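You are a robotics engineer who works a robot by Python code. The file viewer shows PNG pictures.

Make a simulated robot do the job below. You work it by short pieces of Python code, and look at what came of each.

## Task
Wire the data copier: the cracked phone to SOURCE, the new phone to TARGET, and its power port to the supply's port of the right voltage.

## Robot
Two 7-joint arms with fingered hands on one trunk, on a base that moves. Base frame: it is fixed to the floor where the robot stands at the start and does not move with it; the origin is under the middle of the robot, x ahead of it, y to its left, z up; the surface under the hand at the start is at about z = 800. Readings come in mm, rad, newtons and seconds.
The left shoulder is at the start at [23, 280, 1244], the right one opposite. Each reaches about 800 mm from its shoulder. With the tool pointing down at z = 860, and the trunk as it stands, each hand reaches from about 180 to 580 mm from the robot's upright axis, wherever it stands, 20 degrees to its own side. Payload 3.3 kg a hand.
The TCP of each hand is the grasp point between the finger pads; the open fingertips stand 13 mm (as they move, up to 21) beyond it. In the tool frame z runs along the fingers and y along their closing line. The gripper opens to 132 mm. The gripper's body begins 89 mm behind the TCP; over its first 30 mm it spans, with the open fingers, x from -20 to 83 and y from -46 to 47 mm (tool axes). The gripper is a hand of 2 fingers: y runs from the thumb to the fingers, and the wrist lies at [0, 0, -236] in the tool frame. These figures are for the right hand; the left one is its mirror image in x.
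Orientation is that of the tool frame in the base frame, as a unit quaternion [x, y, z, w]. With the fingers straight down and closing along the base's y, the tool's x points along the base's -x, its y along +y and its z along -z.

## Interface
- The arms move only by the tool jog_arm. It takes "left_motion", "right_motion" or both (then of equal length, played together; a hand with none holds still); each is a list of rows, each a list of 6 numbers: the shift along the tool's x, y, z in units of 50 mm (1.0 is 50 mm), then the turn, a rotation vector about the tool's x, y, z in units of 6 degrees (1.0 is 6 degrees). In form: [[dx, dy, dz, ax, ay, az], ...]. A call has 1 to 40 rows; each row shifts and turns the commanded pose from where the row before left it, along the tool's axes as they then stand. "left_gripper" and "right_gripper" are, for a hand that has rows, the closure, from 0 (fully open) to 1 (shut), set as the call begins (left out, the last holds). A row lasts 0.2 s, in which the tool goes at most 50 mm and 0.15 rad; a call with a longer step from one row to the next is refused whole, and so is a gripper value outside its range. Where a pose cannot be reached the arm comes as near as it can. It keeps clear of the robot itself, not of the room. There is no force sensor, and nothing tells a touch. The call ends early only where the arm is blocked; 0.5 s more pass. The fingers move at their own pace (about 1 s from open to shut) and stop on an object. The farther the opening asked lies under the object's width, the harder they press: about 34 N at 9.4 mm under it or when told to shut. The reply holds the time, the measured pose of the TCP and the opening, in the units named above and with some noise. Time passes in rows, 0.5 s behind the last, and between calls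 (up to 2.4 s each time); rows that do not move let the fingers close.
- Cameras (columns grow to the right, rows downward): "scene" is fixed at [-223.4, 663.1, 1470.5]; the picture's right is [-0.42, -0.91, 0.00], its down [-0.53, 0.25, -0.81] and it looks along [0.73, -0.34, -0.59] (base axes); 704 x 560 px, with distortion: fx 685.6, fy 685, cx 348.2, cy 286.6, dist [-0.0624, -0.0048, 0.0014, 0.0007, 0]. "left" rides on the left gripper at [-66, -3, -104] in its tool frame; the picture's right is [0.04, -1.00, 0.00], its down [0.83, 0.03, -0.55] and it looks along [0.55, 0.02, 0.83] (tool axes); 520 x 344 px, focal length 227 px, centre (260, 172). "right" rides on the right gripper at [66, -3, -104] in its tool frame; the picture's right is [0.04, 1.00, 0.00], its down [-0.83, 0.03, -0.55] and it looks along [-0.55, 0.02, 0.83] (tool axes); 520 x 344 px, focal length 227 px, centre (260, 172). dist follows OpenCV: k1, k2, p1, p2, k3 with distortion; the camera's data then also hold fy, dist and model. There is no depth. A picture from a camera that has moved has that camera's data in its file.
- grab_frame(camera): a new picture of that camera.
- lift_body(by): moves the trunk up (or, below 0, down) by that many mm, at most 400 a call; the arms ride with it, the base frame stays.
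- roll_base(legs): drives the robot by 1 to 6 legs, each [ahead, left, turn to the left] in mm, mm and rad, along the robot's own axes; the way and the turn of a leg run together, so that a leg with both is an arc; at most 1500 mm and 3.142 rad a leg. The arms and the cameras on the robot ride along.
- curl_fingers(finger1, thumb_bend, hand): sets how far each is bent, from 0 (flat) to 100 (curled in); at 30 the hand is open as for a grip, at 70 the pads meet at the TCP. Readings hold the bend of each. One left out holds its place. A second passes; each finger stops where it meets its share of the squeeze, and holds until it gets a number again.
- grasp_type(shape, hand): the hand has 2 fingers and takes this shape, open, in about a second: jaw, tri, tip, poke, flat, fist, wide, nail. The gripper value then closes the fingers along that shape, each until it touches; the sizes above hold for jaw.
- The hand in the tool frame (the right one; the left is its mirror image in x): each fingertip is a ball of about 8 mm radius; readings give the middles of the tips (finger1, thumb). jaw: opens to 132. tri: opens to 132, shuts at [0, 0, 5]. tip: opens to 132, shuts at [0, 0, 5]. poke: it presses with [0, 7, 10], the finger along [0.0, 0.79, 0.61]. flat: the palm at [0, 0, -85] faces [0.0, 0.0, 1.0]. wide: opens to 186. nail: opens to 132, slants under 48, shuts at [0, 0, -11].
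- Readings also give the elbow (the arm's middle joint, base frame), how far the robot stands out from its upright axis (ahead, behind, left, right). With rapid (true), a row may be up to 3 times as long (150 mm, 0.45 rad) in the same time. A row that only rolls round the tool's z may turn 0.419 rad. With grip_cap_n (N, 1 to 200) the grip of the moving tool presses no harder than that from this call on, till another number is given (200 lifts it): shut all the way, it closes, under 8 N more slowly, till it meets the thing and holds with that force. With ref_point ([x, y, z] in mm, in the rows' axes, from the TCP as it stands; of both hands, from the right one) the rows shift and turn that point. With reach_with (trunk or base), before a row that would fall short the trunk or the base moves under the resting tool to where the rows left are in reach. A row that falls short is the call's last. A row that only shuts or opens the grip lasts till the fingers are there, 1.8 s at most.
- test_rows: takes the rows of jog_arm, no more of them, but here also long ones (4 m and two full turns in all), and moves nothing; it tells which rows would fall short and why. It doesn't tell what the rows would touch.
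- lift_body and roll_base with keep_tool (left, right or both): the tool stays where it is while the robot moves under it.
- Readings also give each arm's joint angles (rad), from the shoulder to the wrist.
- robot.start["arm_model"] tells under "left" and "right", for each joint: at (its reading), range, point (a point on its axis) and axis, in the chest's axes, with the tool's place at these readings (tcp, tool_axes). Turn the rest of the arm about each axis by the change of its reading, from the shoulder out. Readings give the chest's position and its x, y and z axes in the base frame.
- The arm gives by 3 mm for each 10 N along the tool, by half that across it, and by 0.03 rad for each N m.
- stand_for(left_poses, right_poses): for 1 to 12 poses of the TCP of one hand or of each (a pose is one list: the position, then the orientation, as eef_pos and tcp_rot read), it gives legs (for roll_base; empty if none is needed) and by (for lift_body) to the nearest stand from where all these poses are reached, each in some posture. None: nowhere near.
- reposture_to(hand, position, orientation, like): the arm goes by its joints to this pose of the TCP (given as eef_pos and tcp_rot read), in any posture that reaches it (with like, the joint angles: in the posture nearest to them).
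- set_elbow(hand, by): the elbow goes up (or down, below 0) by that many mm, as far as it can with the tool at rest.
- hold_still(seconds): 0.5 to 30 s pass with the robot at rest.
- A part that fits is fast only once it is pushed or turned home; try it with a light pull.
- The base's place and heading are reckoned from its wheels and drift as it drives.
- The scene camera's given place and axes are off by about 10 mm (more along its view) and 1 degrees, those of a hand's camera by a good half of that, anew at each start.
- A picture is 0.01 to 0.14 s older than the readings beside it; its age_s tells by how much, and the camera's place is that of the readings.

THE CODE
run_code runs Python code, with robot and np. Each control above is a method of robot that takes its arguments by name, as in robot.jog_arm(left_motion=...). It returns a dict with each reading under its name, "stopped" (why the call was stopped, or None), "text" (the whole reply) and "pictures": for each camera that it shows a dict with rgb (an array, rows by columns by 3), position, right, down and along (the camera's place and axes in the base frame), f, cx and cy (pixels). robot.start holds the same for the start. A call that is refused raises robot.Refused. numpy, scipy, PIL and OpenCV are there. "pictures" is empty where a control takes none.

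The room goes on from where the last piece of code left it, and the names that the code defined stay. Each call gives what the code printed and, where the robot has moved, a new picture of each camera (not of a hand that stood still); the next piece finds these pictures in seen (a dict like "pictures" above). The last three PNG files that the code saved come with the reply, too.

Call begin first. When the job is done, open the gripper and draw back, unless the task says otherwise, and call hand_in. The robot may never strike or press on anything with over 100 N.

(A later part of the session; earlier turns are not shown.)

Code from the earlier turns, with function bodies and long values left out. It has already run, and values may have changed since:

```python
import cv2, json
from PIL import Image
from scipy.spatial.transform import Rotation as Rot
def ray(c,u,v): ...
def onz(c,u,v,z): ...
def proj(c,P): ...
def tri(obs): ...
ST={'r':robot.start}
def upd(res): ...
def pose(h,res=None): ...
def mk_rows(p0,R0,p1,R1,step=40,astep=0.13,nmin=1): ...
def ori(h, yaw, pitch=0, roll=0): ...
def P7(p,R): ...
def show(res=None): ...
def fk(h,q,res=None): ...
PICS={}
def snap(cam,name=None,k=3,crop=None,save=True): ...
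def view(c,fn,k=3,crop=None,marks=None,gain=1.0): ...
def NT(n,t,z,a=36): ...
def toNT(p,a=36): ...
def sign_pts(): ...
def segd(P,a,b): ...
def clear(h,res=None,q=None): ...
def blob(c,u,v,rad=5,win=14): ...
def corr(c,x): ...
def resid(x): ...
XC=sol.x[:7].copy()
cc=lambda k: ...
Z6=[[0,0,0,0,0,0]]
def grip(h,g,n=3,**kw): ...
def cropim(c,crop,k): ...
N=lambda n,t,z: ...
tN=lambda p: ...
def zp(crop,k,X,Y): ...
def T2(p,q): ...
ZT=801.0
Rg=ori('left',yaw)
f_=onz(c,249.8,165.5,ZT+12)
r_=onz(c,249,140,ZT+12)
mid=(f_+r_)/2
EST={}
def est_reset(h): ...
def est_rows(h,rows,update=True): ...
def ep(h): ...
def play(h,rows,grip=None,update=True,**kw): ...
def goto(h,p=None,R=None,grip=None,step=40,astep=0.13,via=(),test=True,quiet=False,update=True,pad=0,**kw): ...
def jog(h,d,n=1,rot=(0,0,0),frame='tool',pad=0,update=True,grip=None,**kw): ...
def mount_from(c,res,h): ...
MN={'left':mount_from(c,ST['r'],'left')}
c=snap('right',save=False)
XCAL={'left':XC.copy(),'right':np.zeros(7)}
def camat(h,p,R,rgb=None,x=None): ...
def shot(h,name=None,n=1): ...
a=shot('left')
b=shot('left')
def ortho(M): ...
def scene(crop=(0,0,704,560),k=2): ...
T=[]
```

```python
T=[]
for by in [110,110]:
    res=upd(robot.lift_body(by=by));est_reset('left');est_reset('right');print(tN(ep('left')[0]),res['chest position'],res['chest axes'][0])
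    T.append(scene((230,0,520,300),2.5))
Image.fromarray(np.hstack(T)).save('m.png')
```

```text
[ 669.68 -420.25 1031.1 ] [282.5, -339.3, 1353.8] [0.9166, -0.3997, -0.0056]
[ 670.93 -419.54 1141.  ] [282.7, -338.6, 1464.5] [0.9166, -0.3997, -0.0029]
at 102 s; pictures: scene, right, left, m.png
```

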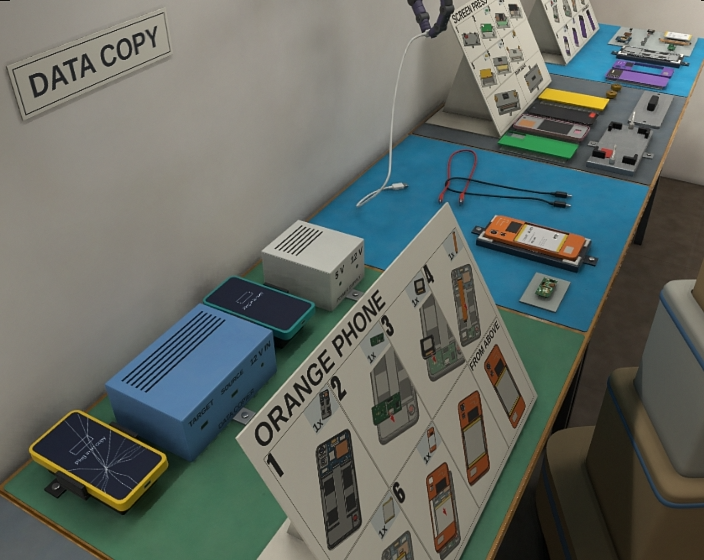

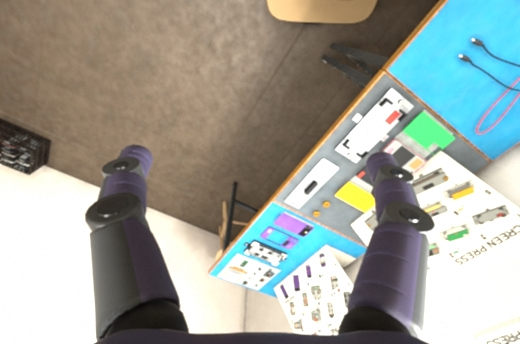

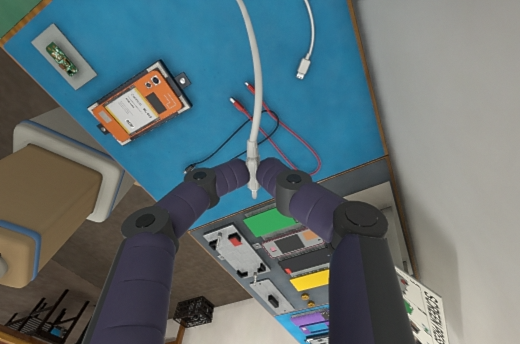

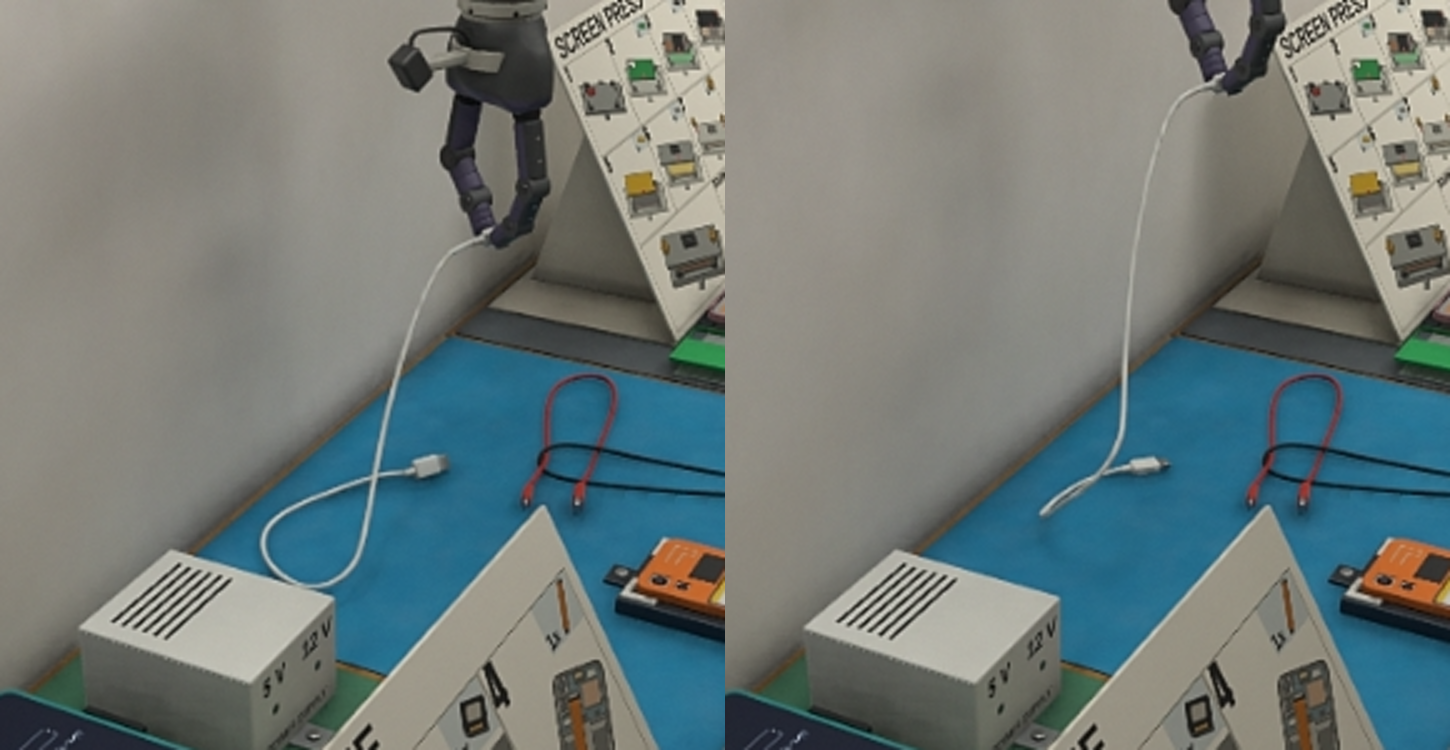

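```python
T=[]
for by in [-110,-110]:
    res=upd(robot.lift_body(by=by));est_reset('left');est_reset('right');print(tN(ep('left')[0]),res['chest position'],res['chest axes'][0])
    T.append(scene((280,60,480,260),2.6))
goto('left',N(640,-390,850),None,step=20);T.append(scene((280,60,480,260),2.6))
Image.fromarray(np.hstack(T)).save('m.png')
view(shot('left'),'z1.png',3)
```

```text
[ 671.62 -420.64 1031.2 ] [281.6, -339.5, 1353.3] [0.9166, -0.3997, -0.0054]
[ 669.81 -419.73  920.4 ] [283.9, -339.1, 1246.2] [0.9165, -0.3997, -0.0169]
left NT [ 640.49 -389.31  849.83] innov [ 0.01  1.46 -0.3 ] [ 0.23  0.1  -0.  ] q [1.504, 1.438, -1.871, 1.67, -1.194, -0.047, -0.756] elb [582.3, 144.7, 1231.5] open 5.5
at 109 s; pictures: scene, right, left, m.png, z1.png
```

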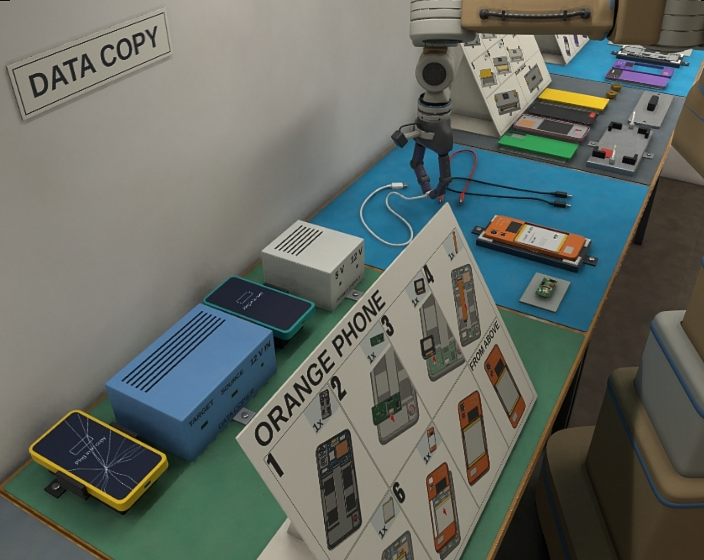

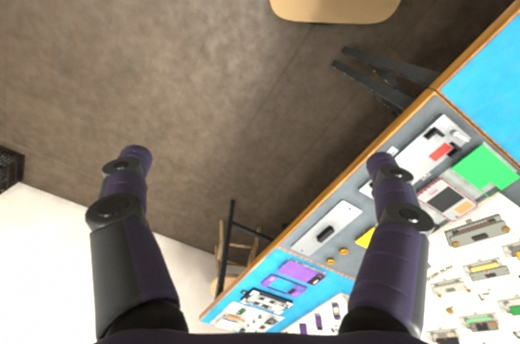

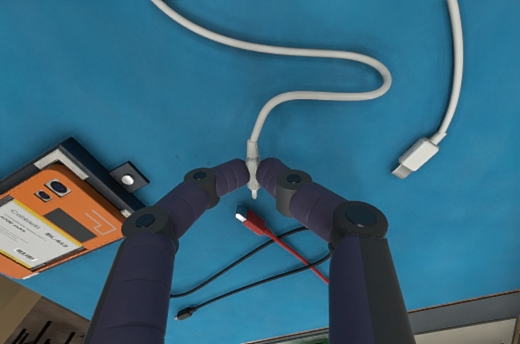

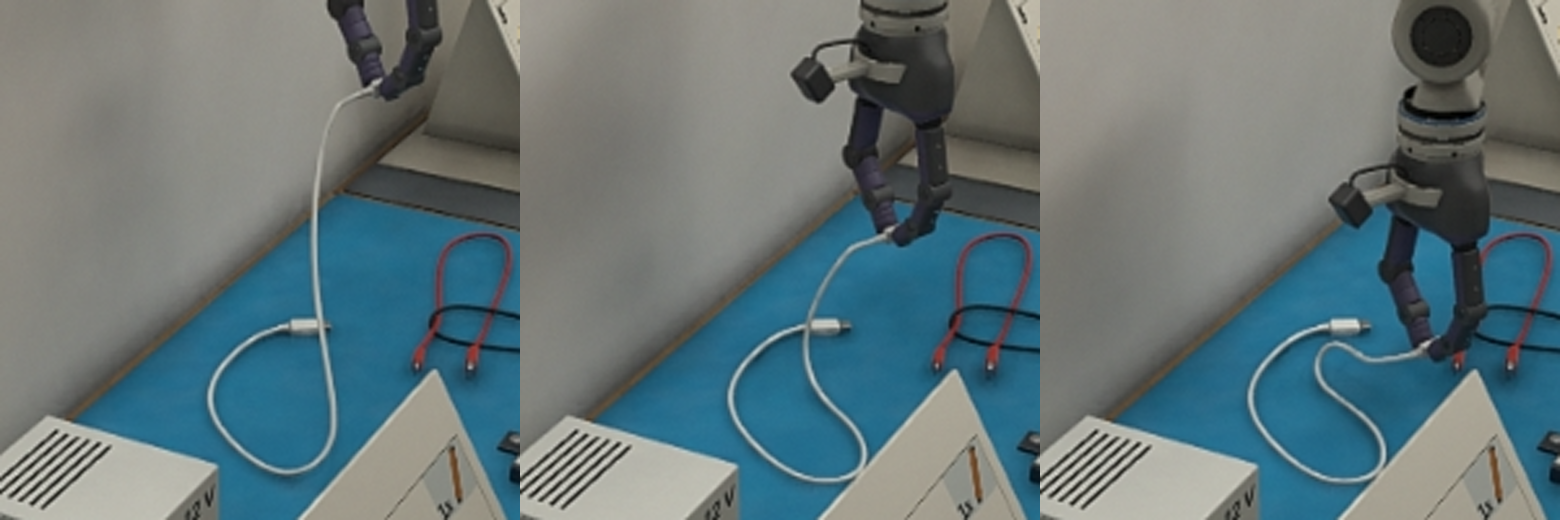

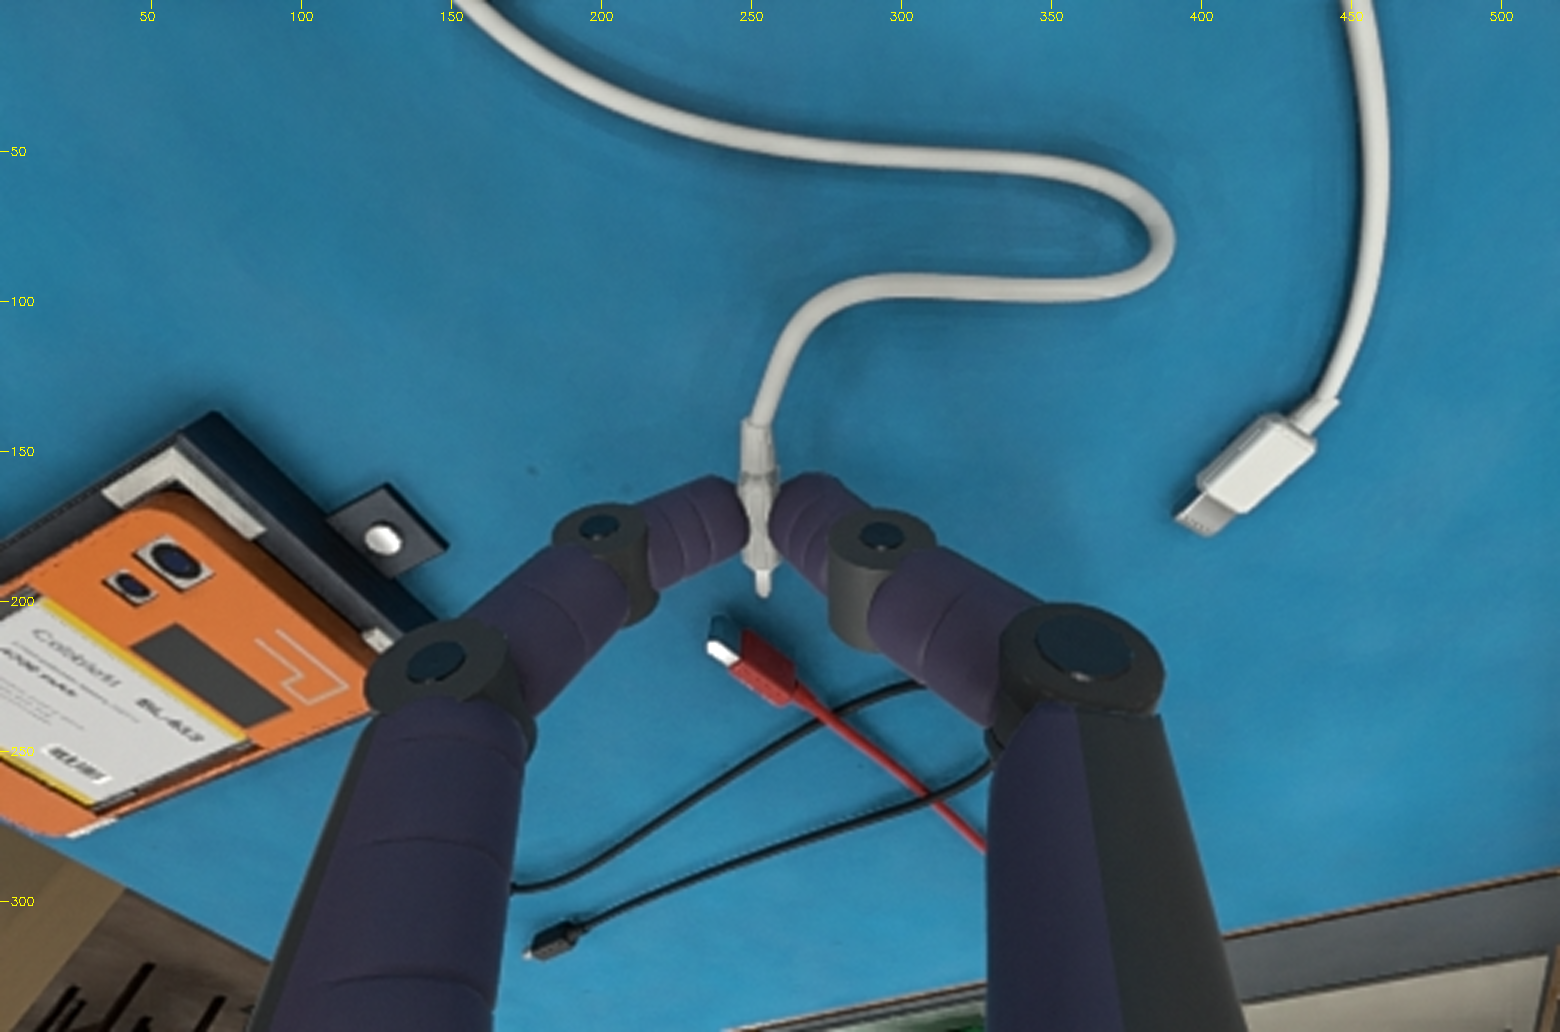

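```python
goto('left',N(635,-398,816),None,step=8)
grip('left',0.72,4)
a=shot('left')
jog('left',[0,0,-25],3);b=shot('left','W7')
Image.fromarray(np.hstack([cropim(x,(190,90,320,230),6) for x in (a,b)])).save('m.png')
```

```text
left NT [ 635.06 -398.1   816.16] innov [ 0.27 -0.12  0.4 ] [-0.03 -0.13 -0.16] q [1.407, 1.372, -1.904, 1.627, -1.065, -0.061, -0.737] elb [595.4, 133.9, 1223.2] open 5.5
grip 0.72 open 36.2 [[-0.7, 25.7, 5.4], [-0.1, -26.9, 4.3]] [59.0, 59.0]
at 113 s; pictures: scene, left, m.png
```

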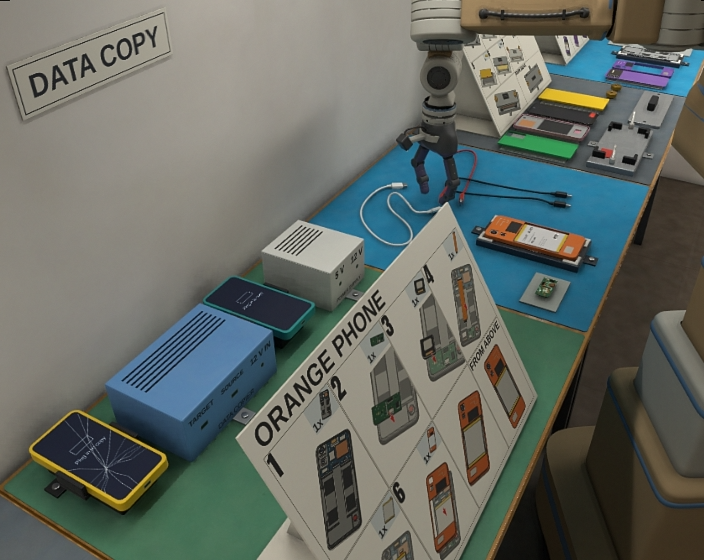

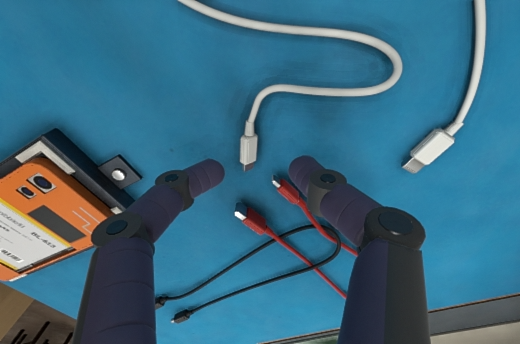

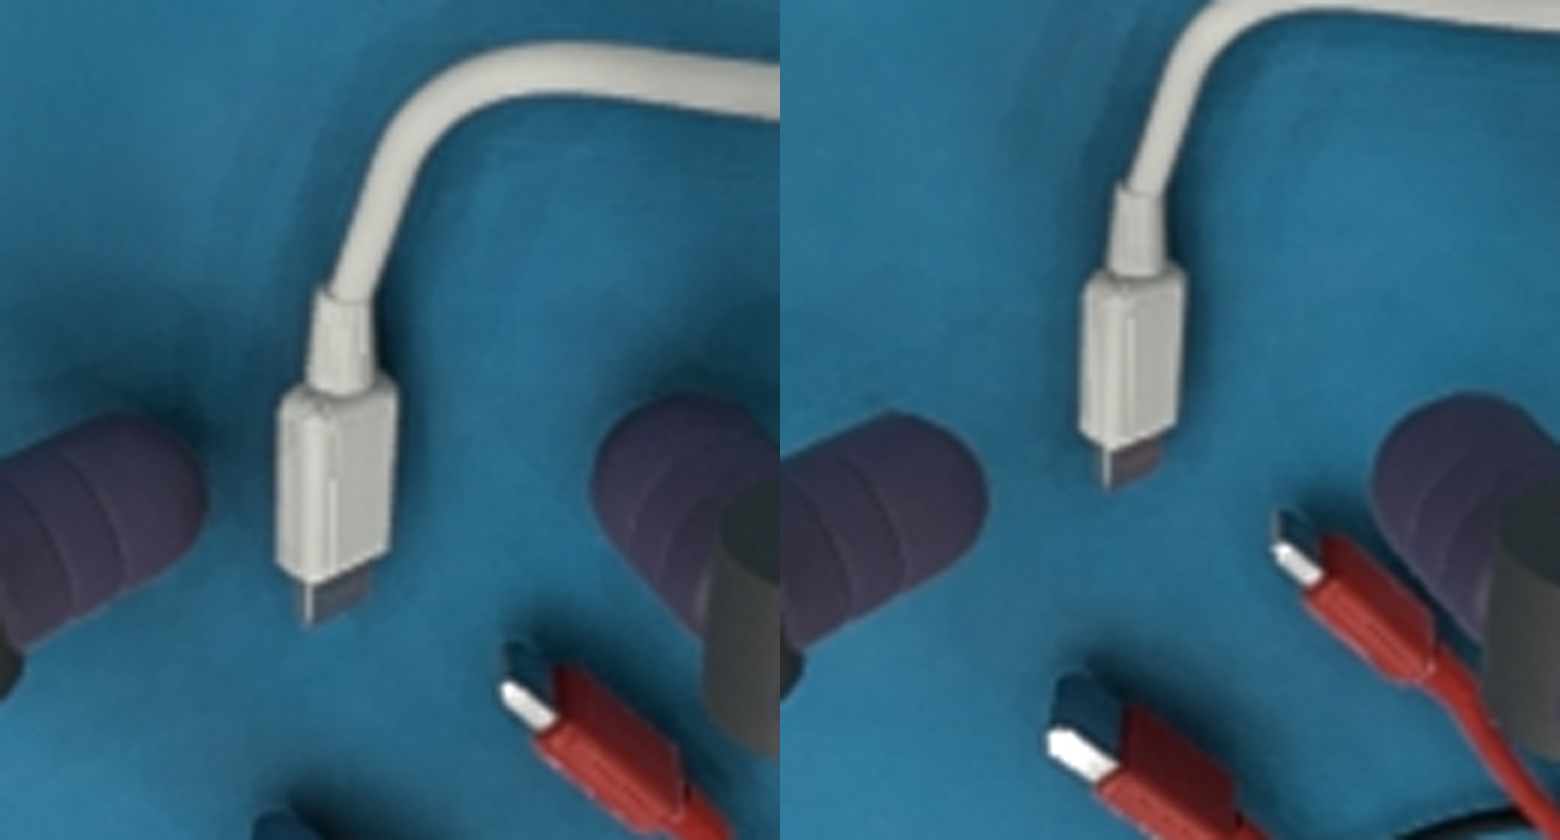

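```python
c=PICS['W7']
fA=onz(c,419,158,ZT+8);rA=onz(c,446,134,ZT+8);yawA=np.degrees(np.arctan2(*(fA-rA)[1::-1]));print(tN(fA),tN(rA),yawA)
m=(fA+rA)/2
goto('left',[m[0],m[1],840],ori('left',yawA),via=[(ep('left')[0]+[0,0,15],None)])
c=shot('left','W8',2);view(c,'z1.png',8,(170,90,350,230))
```

```text
[ 731.05 -456.91  809.  ] [ 748.4  -445.68  809.  ] -111.78097205486596
left NT [ 740.1  -451.08  840.  ] innov [0.3  0.66 0.  ] [ 0.03  0.16 -0.23] q [1.504, 0.986, -2.058, 0.829, -1.112, 0.326, -1.613] elb [668.3, 45.2, 1219.0] open 36.2
at 115 s; pictures: scene, left, z1.png
```

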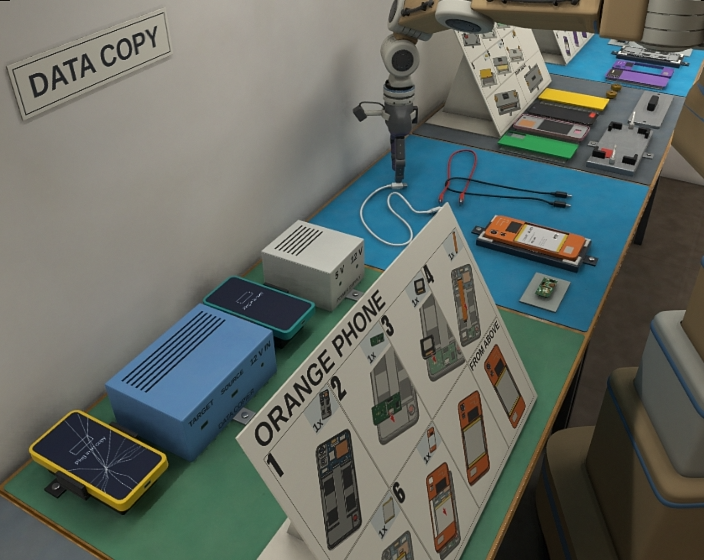

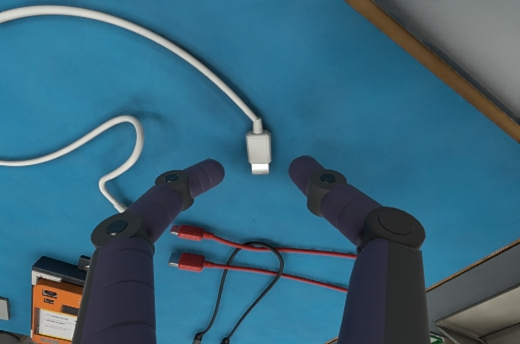

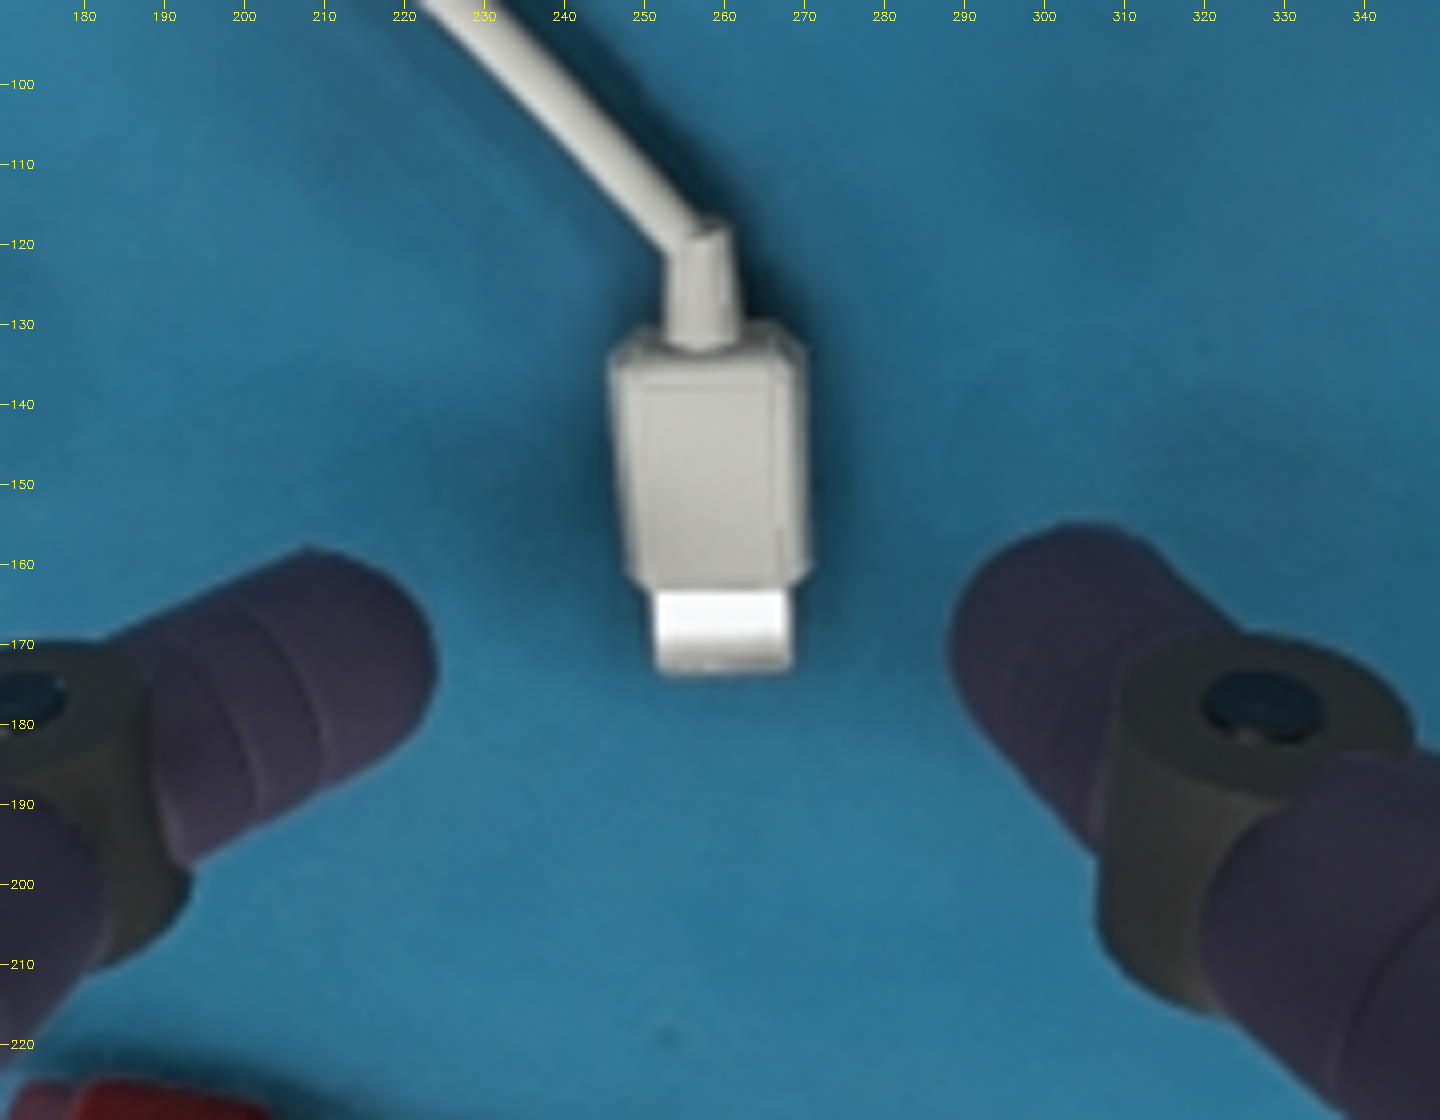

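```python
DIM={'A':dict(L=23,W=16,H=8.5,sl=11,sw=12,sh=4.5),'C':dict(L=20,W=12,H=7,sl=7,sw=8.3,sh=2.6)}
def boxlines(x0,x1,w,h):
    c=lambda x,sy,sz:[x,sy*w/2,sz*h/2];L=[]
    for sy,sz in [(1,1),(-1,1),(1,-1),(-1,-1)]:L.append([c(x0,sy,sz),c(x1,sy,sz)])
    for x in (x0,x1):
        for sz in (1,-1):L.append([c(x,1,sz),c(x,-1,sz)])
        for sy in (1,-1):L.append([c(x,sy,1),c(x,sy,-1)])
    return np.array(L,float)
def pluglines(k):
    d=DIM[k];return np.concatenate([boxlines(-d['L'],0,d['W'],d['H']),boxlines(0,d['sl'],d['sw'],d['sh'])])
def overlay(c,crop,k,lines=None,pts=None,gain=1.0,col=(255,0,255)):
    x0,y0,x1,y1=crop;im=c['rgb']
    if gain!=1.0: im=(255*(im/255.)**(1/gain)).astype(np.uint8)
    im=cropim(dict(rgb=im),crop,k);f=lambda uv:(int((uv[0]-x0+0.5)*k*16),int((uv[1]-y0+0.5)*k*16))
    if lines is not None:
        for a_,b_ in lines: cv2.line(im,f(proj(c,a_)),f(proj(c,b_)),col,1,cv2.LINE_AA,4)
    if pts is not None:
        for P in np.atleast_2d(pts): q=f(proj(c,P));cv2.drawMarker(im,(q[0]//16,q[1]//16),(255,255,0),0,9,1)
    st=10 if k>=5 else 20
    for x in range((x0//st+1)*st,x1,st):
        X=int((x-x0+0.5)*k);cv2.line(im,(X,0),(X,8),(255,255,0),1);cv2.putText(im,str(x),(X-12,20),0,0.4,(255,255,0),1)
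    for y in range((y0//st+1)*st,y1,st):
        Y=int((y-y0+0.5)*k);cv2.line(im,(0,Y),(8,Y),(255,255,0),1);cv2.putText(im,str(y),(10,Y+4),0,0.4,(255,255,0),1)
    return im
def save(ims,fn='m.png',cols=None):
    cols=cols or len(ims);ims=list(ims)
    while len(ims)%cols:ims.append(ims[0]*0)
    Image.fromarray(np.vstack([np.hstack(ims[i:i+cols]) for i in range(0,len(ims),cols)])).save(fn)
c=PICS['W8']
fA=onz(c,259.4,163,ZT+8);rA=onz(c,257.5,135,ZT+8.5);tA=onz(c,260,173.3,ZT+6);print(np.linalg.norm(fA-rA),np.linalg.norm(tA-fA))
yawA=np.degrees(np.arctan2(*(tA-rA)[1::-1]));Rp=Rot.from_euler('z',yawA,degrees=True);pp=np.r_[fA[:2],ZT+4.25]
g=pp+Rp.apply([-14.5,0,0])
T=[overlay(c,(215,110,305,200),6,pp+pluglines('A')@Rp.as_matrix().T)]
goto('left',[g[0],g[1],813.5],ori('left',yawA),grip=0.78,step=8,update=False)
c=shot('left');T.append(overlay(c,(215,130,305,220),6,pp+pluglines('A')@Rp.as_matrix().T))
grip('left',1.0,6,grip_cap_n=8)
T.append(overlay(shot('left'),(215,130,305,220),6))
jog('left',[0,0,-16],4);T.append(overlay(shot('left'),(215,130,305,220),6));print(ST['r']['left_opening'],ST['r']['left_fingertips'])
save(T,cols=2)
```

```text
21.469574294763873 10.225185788933679
left NT [ 742.56 -451.95  813.5 ] innov [ 1.71 -0.34  1.  ] [-0.06  0.09 -0.06] q [1.408, 0.909, -2.073, 0.689, -1.044, 0.403, -1.607] elb [673.6, 28.0, 1198.2] open 28.8
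grip 1.0 open 10.8 [[-0.9, 11.9, 4.8], [-0.3, -14.8, 3.9]] [68.0, 66.0]
10.3 [[0.7, 13.0, 4.9], [0.2, -14.4, 4.9]]
at 119 s; pictures: scene, left, m.png
```

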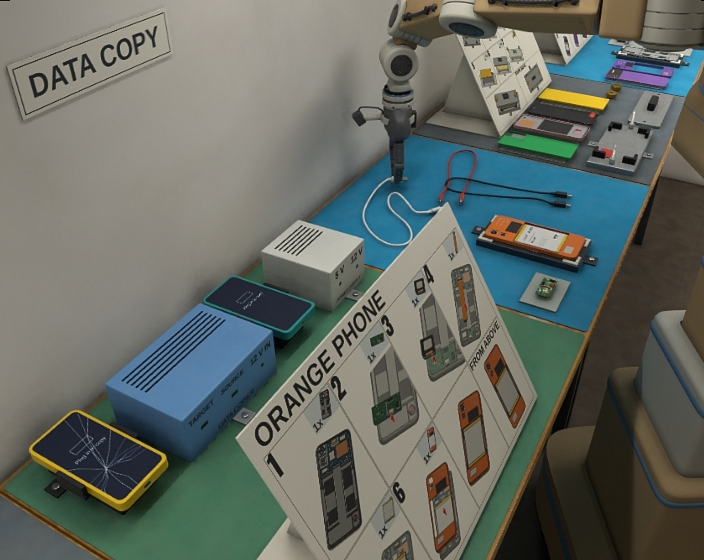

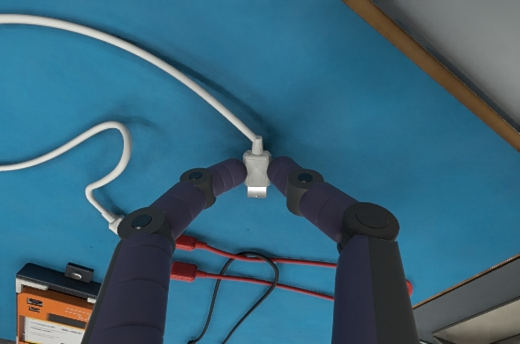

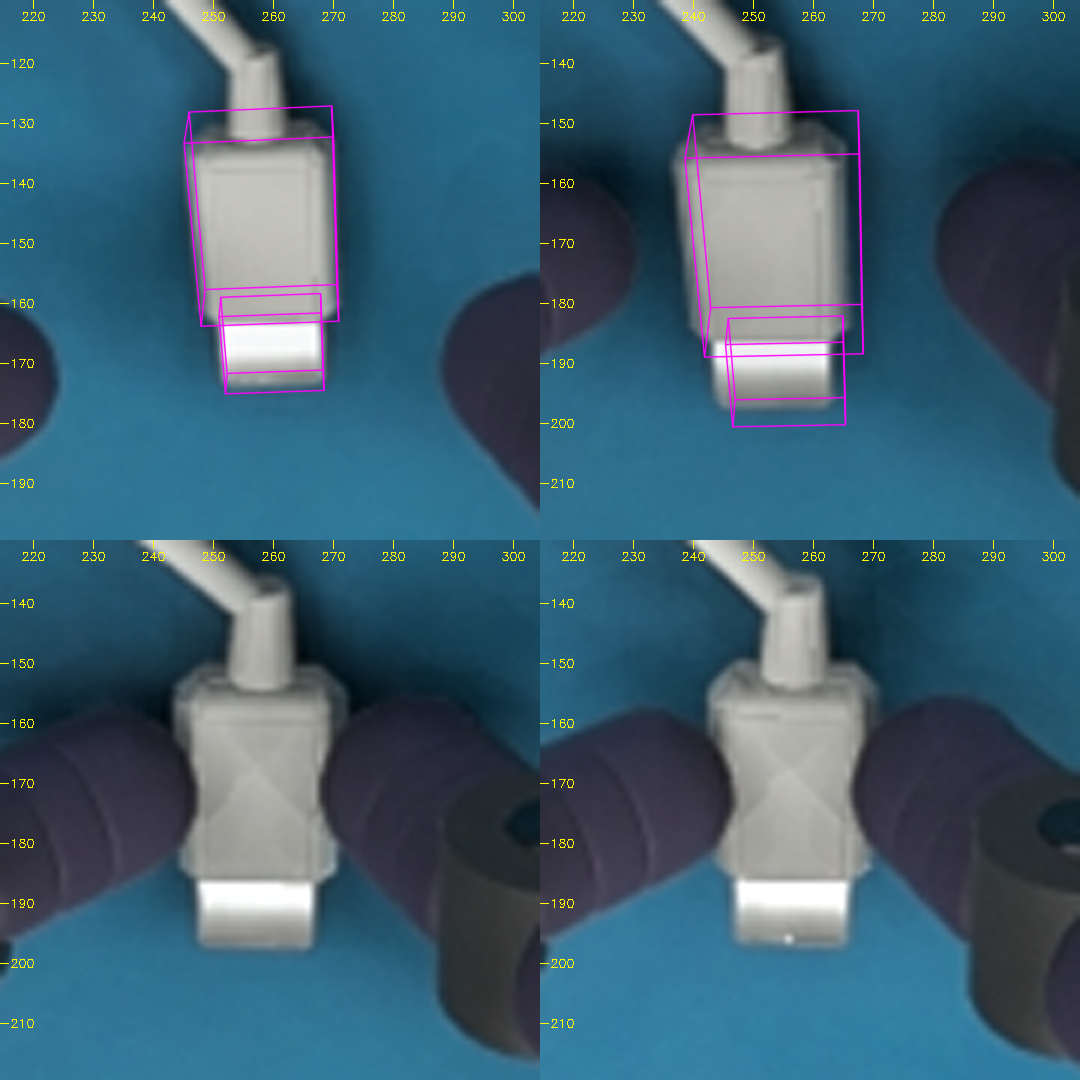

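```python
REFA0=shot('left','A_held0',3)
T=[overlay(REFA0,(215,130,305,220),6)]
for cap in [15,22]:
    grip('left',1.0,5,grip_cap_n=cap);T.append(overlay(shot('left'),(215,130,305,220),6))
upd(robot.hold_still(seconds=8));T.append(overlay(shot('left'),(215,130,305,220),6));print(ST['r']['left_opening'])
save(T,cols=2)
```

```text
grip 1.0 open 0.0 [[0.0, 5.0, 5.5], [0.0, -5.6, 3.7]] [71.0, 70.0]
grip 1.0 open 0.0 [[0.4, 5.2, 4.0], [0.5, -4.4, 4.3]] [71.0, 70.0]
0.0
at 130 s; pictures: scene, left, m.png
```

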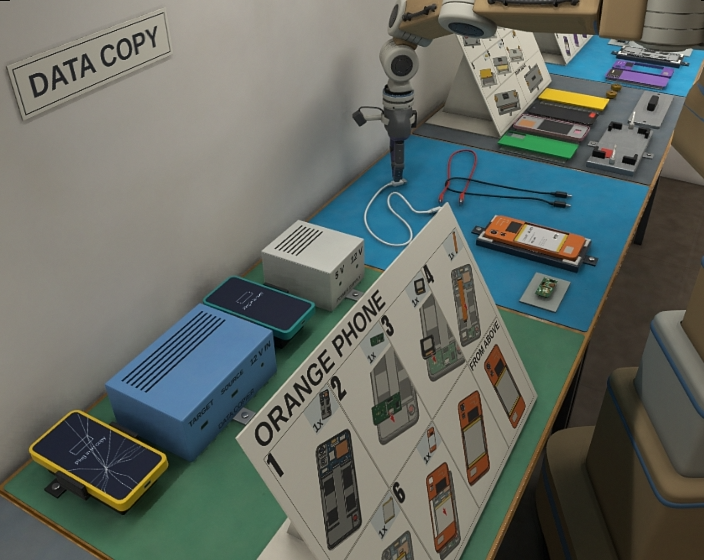

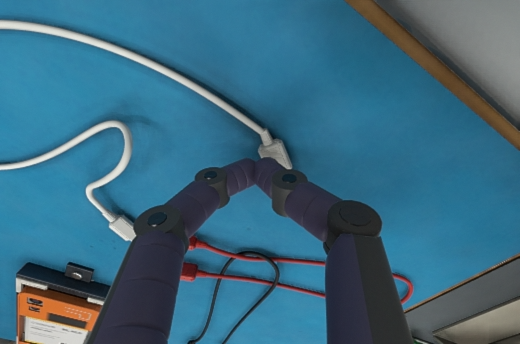

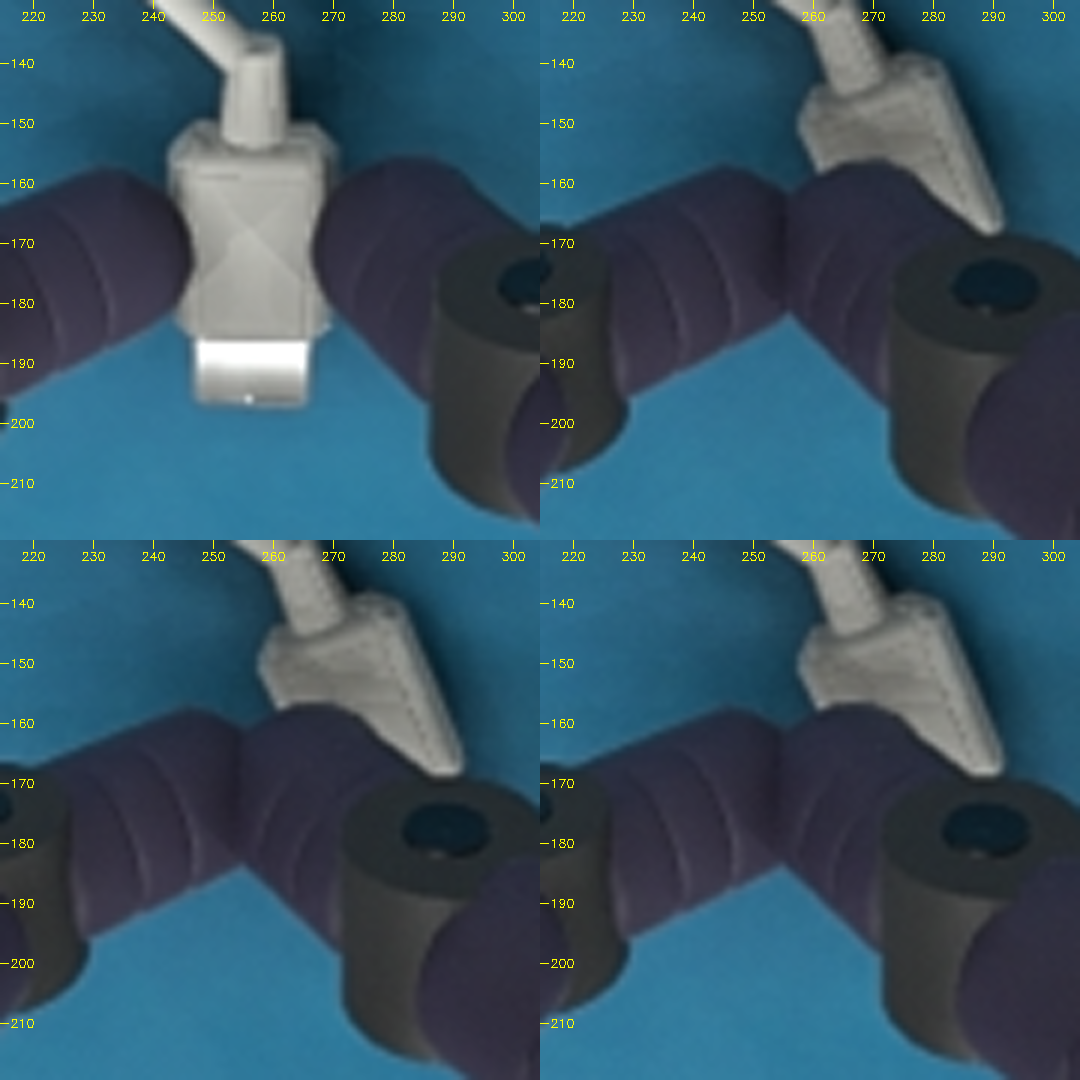

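```python
jog('left',[0,0,-12],2)
upd(robot.grasp_type(shape='nail',hand='left'));grip('left',0.76,4,grip_cap_n=5)
est_reset('left')
c=shot('left','W9',2);save([overlay(c,(180,90,350,230),7)])
```

```text
grip 0.76 open 32.5 [[-0.4, 23.3, -11.1], [-0.2, -24.0, -11.5]] [65.0, 50.0]
at 134 s; pictures: scene, left, m.png
```

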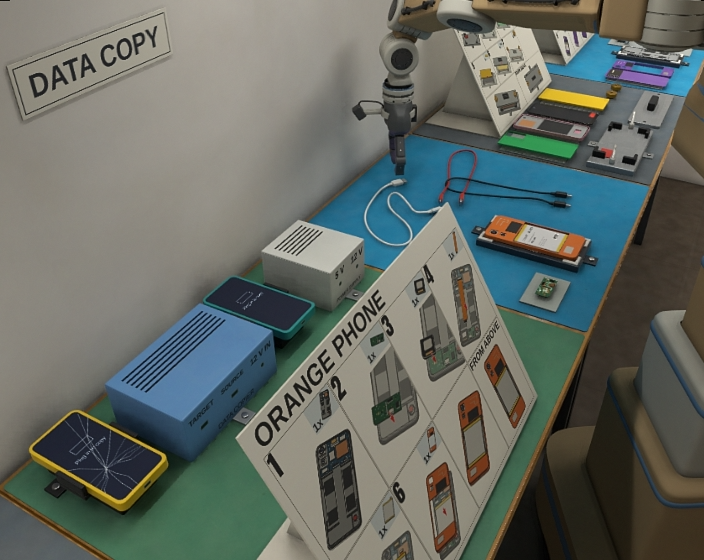

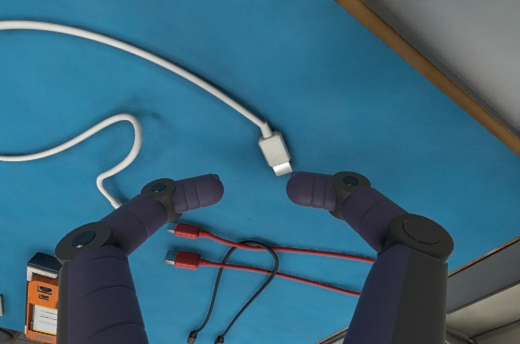

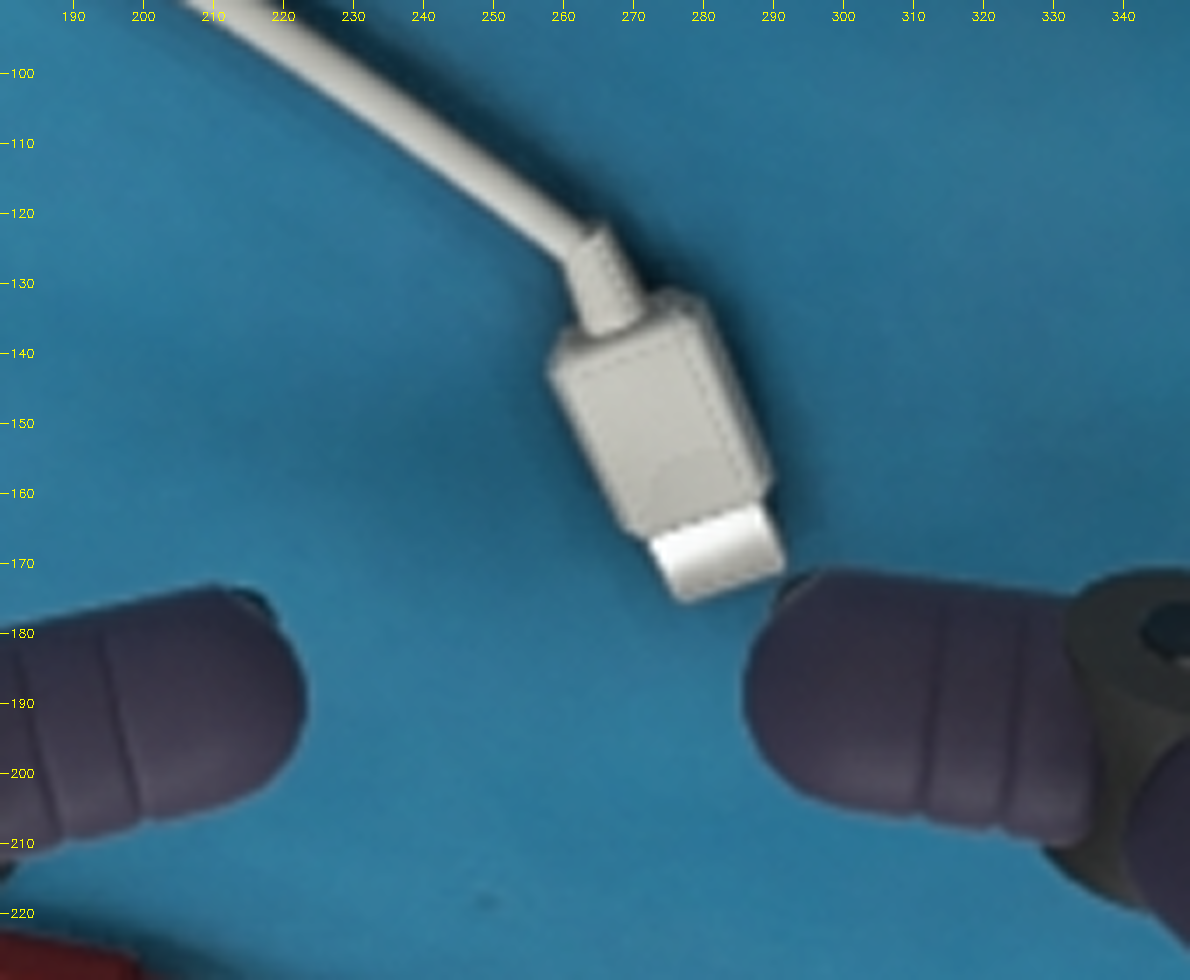

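```python
c=PICS['W9']
fA=onz(c,279.6,164.3,ZT+6.5);rA=onz(c,268.3,138,ZT+8.5);tA=onz(c,284.3,173.2,ZT+6)
yawA=np.degrees(np.arctan2(*(tA-rA)[1::-1]));Rp=Rot.from_euler('z',yawA,degrees=True);pp=np.r_[fA[:2],ZT+4.25];print(yawA)
res=upd(robot.lift_body(by=-70,keep_tool='left'));est_reset('left');est_reset('right');print(res['left_eef_pos'],res['left_joint angles'],res['chest position'])
g=pp+Rp.apply([-13,0,0])
goto('left',[g[0],g[1],815],ori('left',yawA),step=10)
c=shot('left','W10',2);save([overlay(c,(190,110,330,230),8,pp+pluglines('A')@Rp.as_matrix().T)])
```

```text
-90.14961714225011
[868.1, 60.3, 843.3] [1.573, 0.986, -2.124, 0.848, -1.122, 0.358, -1.58] [286.5, -340.8, 1235.2]
left NT [ 745.91 -464.85  814.4 ] innov [ 0.92  0.13 -1.1 ] [-0.08  0.24 -0.09] q [1.426, 0.874, -2.053, 0.634, -1.098, 0.408, -1.281] elb [678.5, 19.4, 1189.3] open 32.4
at 138 s; pictures: scene, right, left, m.png
```

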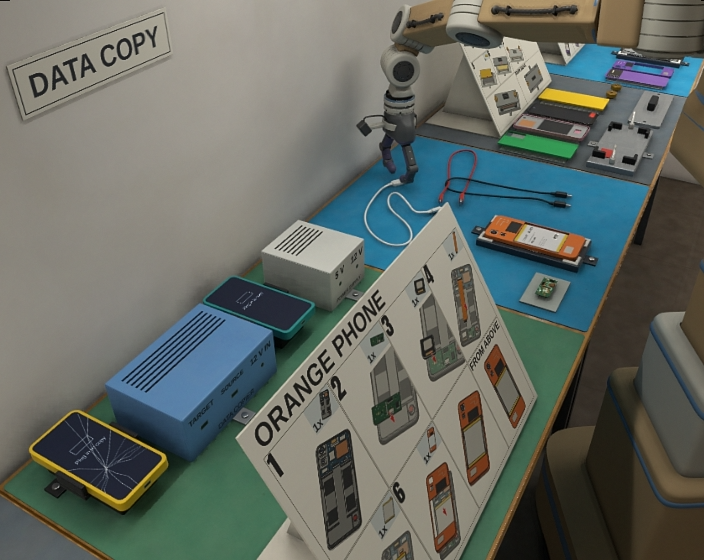

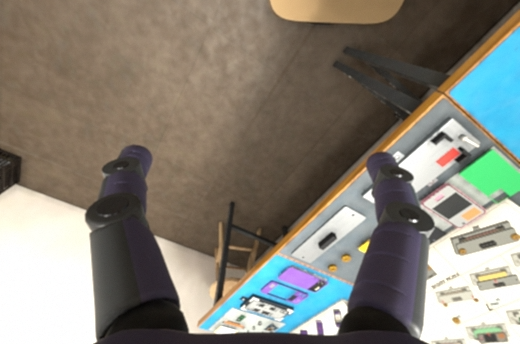

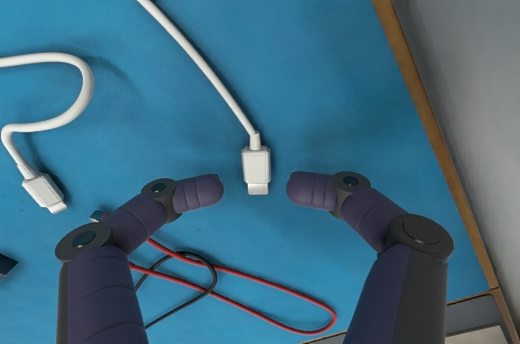

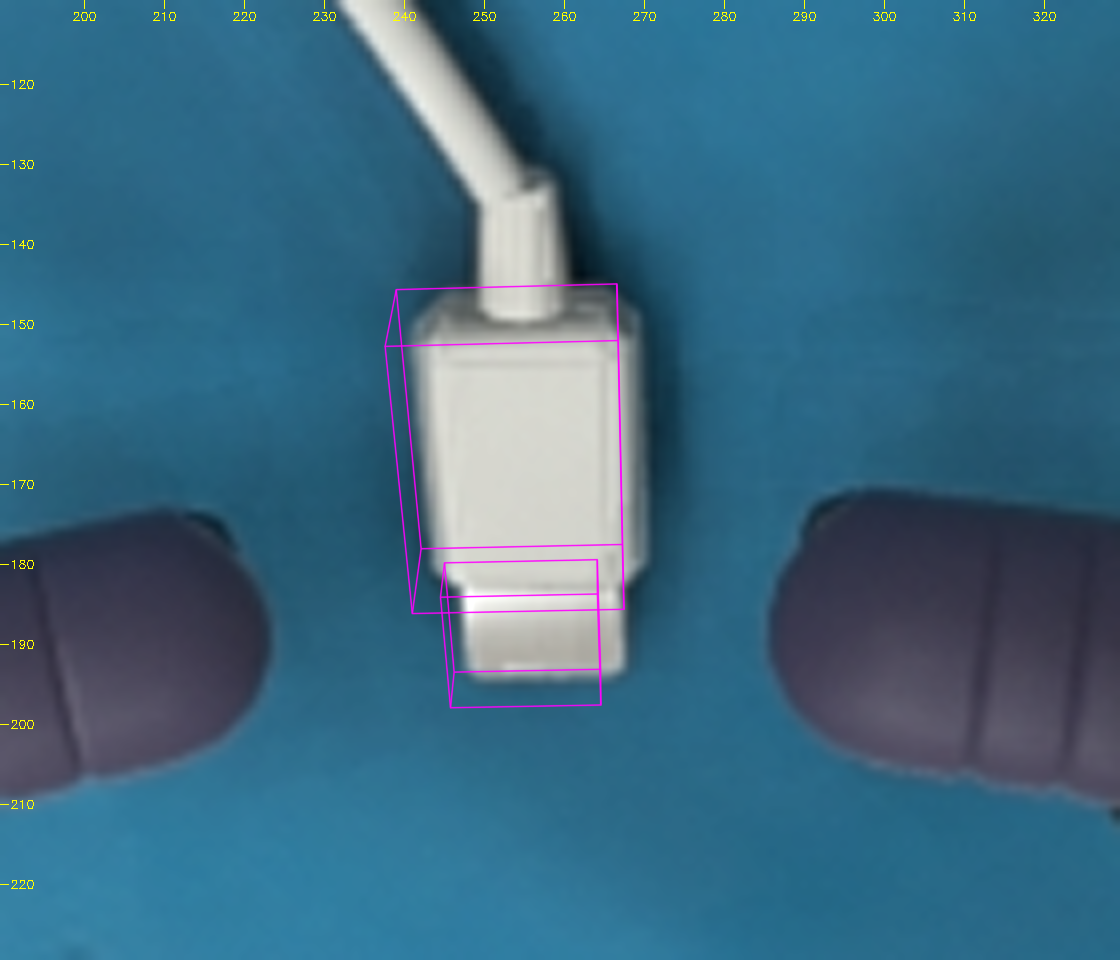

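```python
print(res['text'][-400:])
p,R=ep('left')
goto('left',p+R.apply([-0.5,-1.5,0])+[0,0,802-p[2]],None,step=6,grip=0.8)
for i in range(4):
    r_=jog('left',[0,0,1.5],update=False);print(ep('left')[0][2],r_['left_eef_pos'],r_['left_fingertips'],r_['left_joint angles'][3])
T=[overlay(shot('left'),(205,140,305,230),6)]
grip('left',1.0,8,grip_cap_n=5);T.append(overlay(shot('left'),(205,140,305,230),6))
jog('left',[0,0,-16],2);T.append(overlay(shot('left'),(205,140,305,230),6));print(ST['r']['left_opening'],ST['r']['left_fingertips'])
save(T,cols=2)
```

```text
84, 2.033, -1.44, 0.677, 1.255]
right_elbow: [269.8, -816.7, 1419.7]
right hand out of reach, approached as far as the arm can: row 1
trunk travel left (down, up): [-517.0, 244.0]
robot x, y, heading: [276.3, -342.6, -0.409]
stands out: [454.0, 306.0, 693.0, 510.0]
chest position: [286.5, -340.8, 1235.2]
chest axes: [[0.9164, -0.3997, -0.0195], [0.3997, 0.9166, -0.0011], [0.0183, -0.0067, 0.9998]]
left NT [ 746.99 -464.63  801.96] innov [-2.08  0.86 -0.1 ] [-0.04  0.11 -0.12] q [1.381, 0.831, -2.082, 0.553, -1.058, 0.466, -1.283] elb [680.9, 10.2, 1180.5] open 25.0
800.46167391058 [877.4, 53.3, 798.8] [[-1.0, 21.4, -11.9], [-0.6, -20.8, -10.2]] 0.548
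798.9616813381037 [877.9, 53.1, 798.4] [[-1.0, 21.4, -11.9], [-0.6, -20.8, -10.2]] 0.543
797.4616887656275 [877.1, 51.7, 798.0] [[-1.0, 21.4, -11.9], [-0.6, -20.8, -10.2]] 0.539
795.9616961931513 [877.2, 51.7, 797.6] [[-1.0, 21.4, -11.9], [-0.6, -20.8, -10.2]] 0.538
grip 1.0 open 12.9 [[0.2, 13.3, -11.1], [0.1, -15.8, -12.0]] [72.0, 55.0]
12.4 [[0.2, 13.3, -11.1], [-0.4, -14.7, -11.6]]
at 144 s; pictures: scene, left, m.png
```

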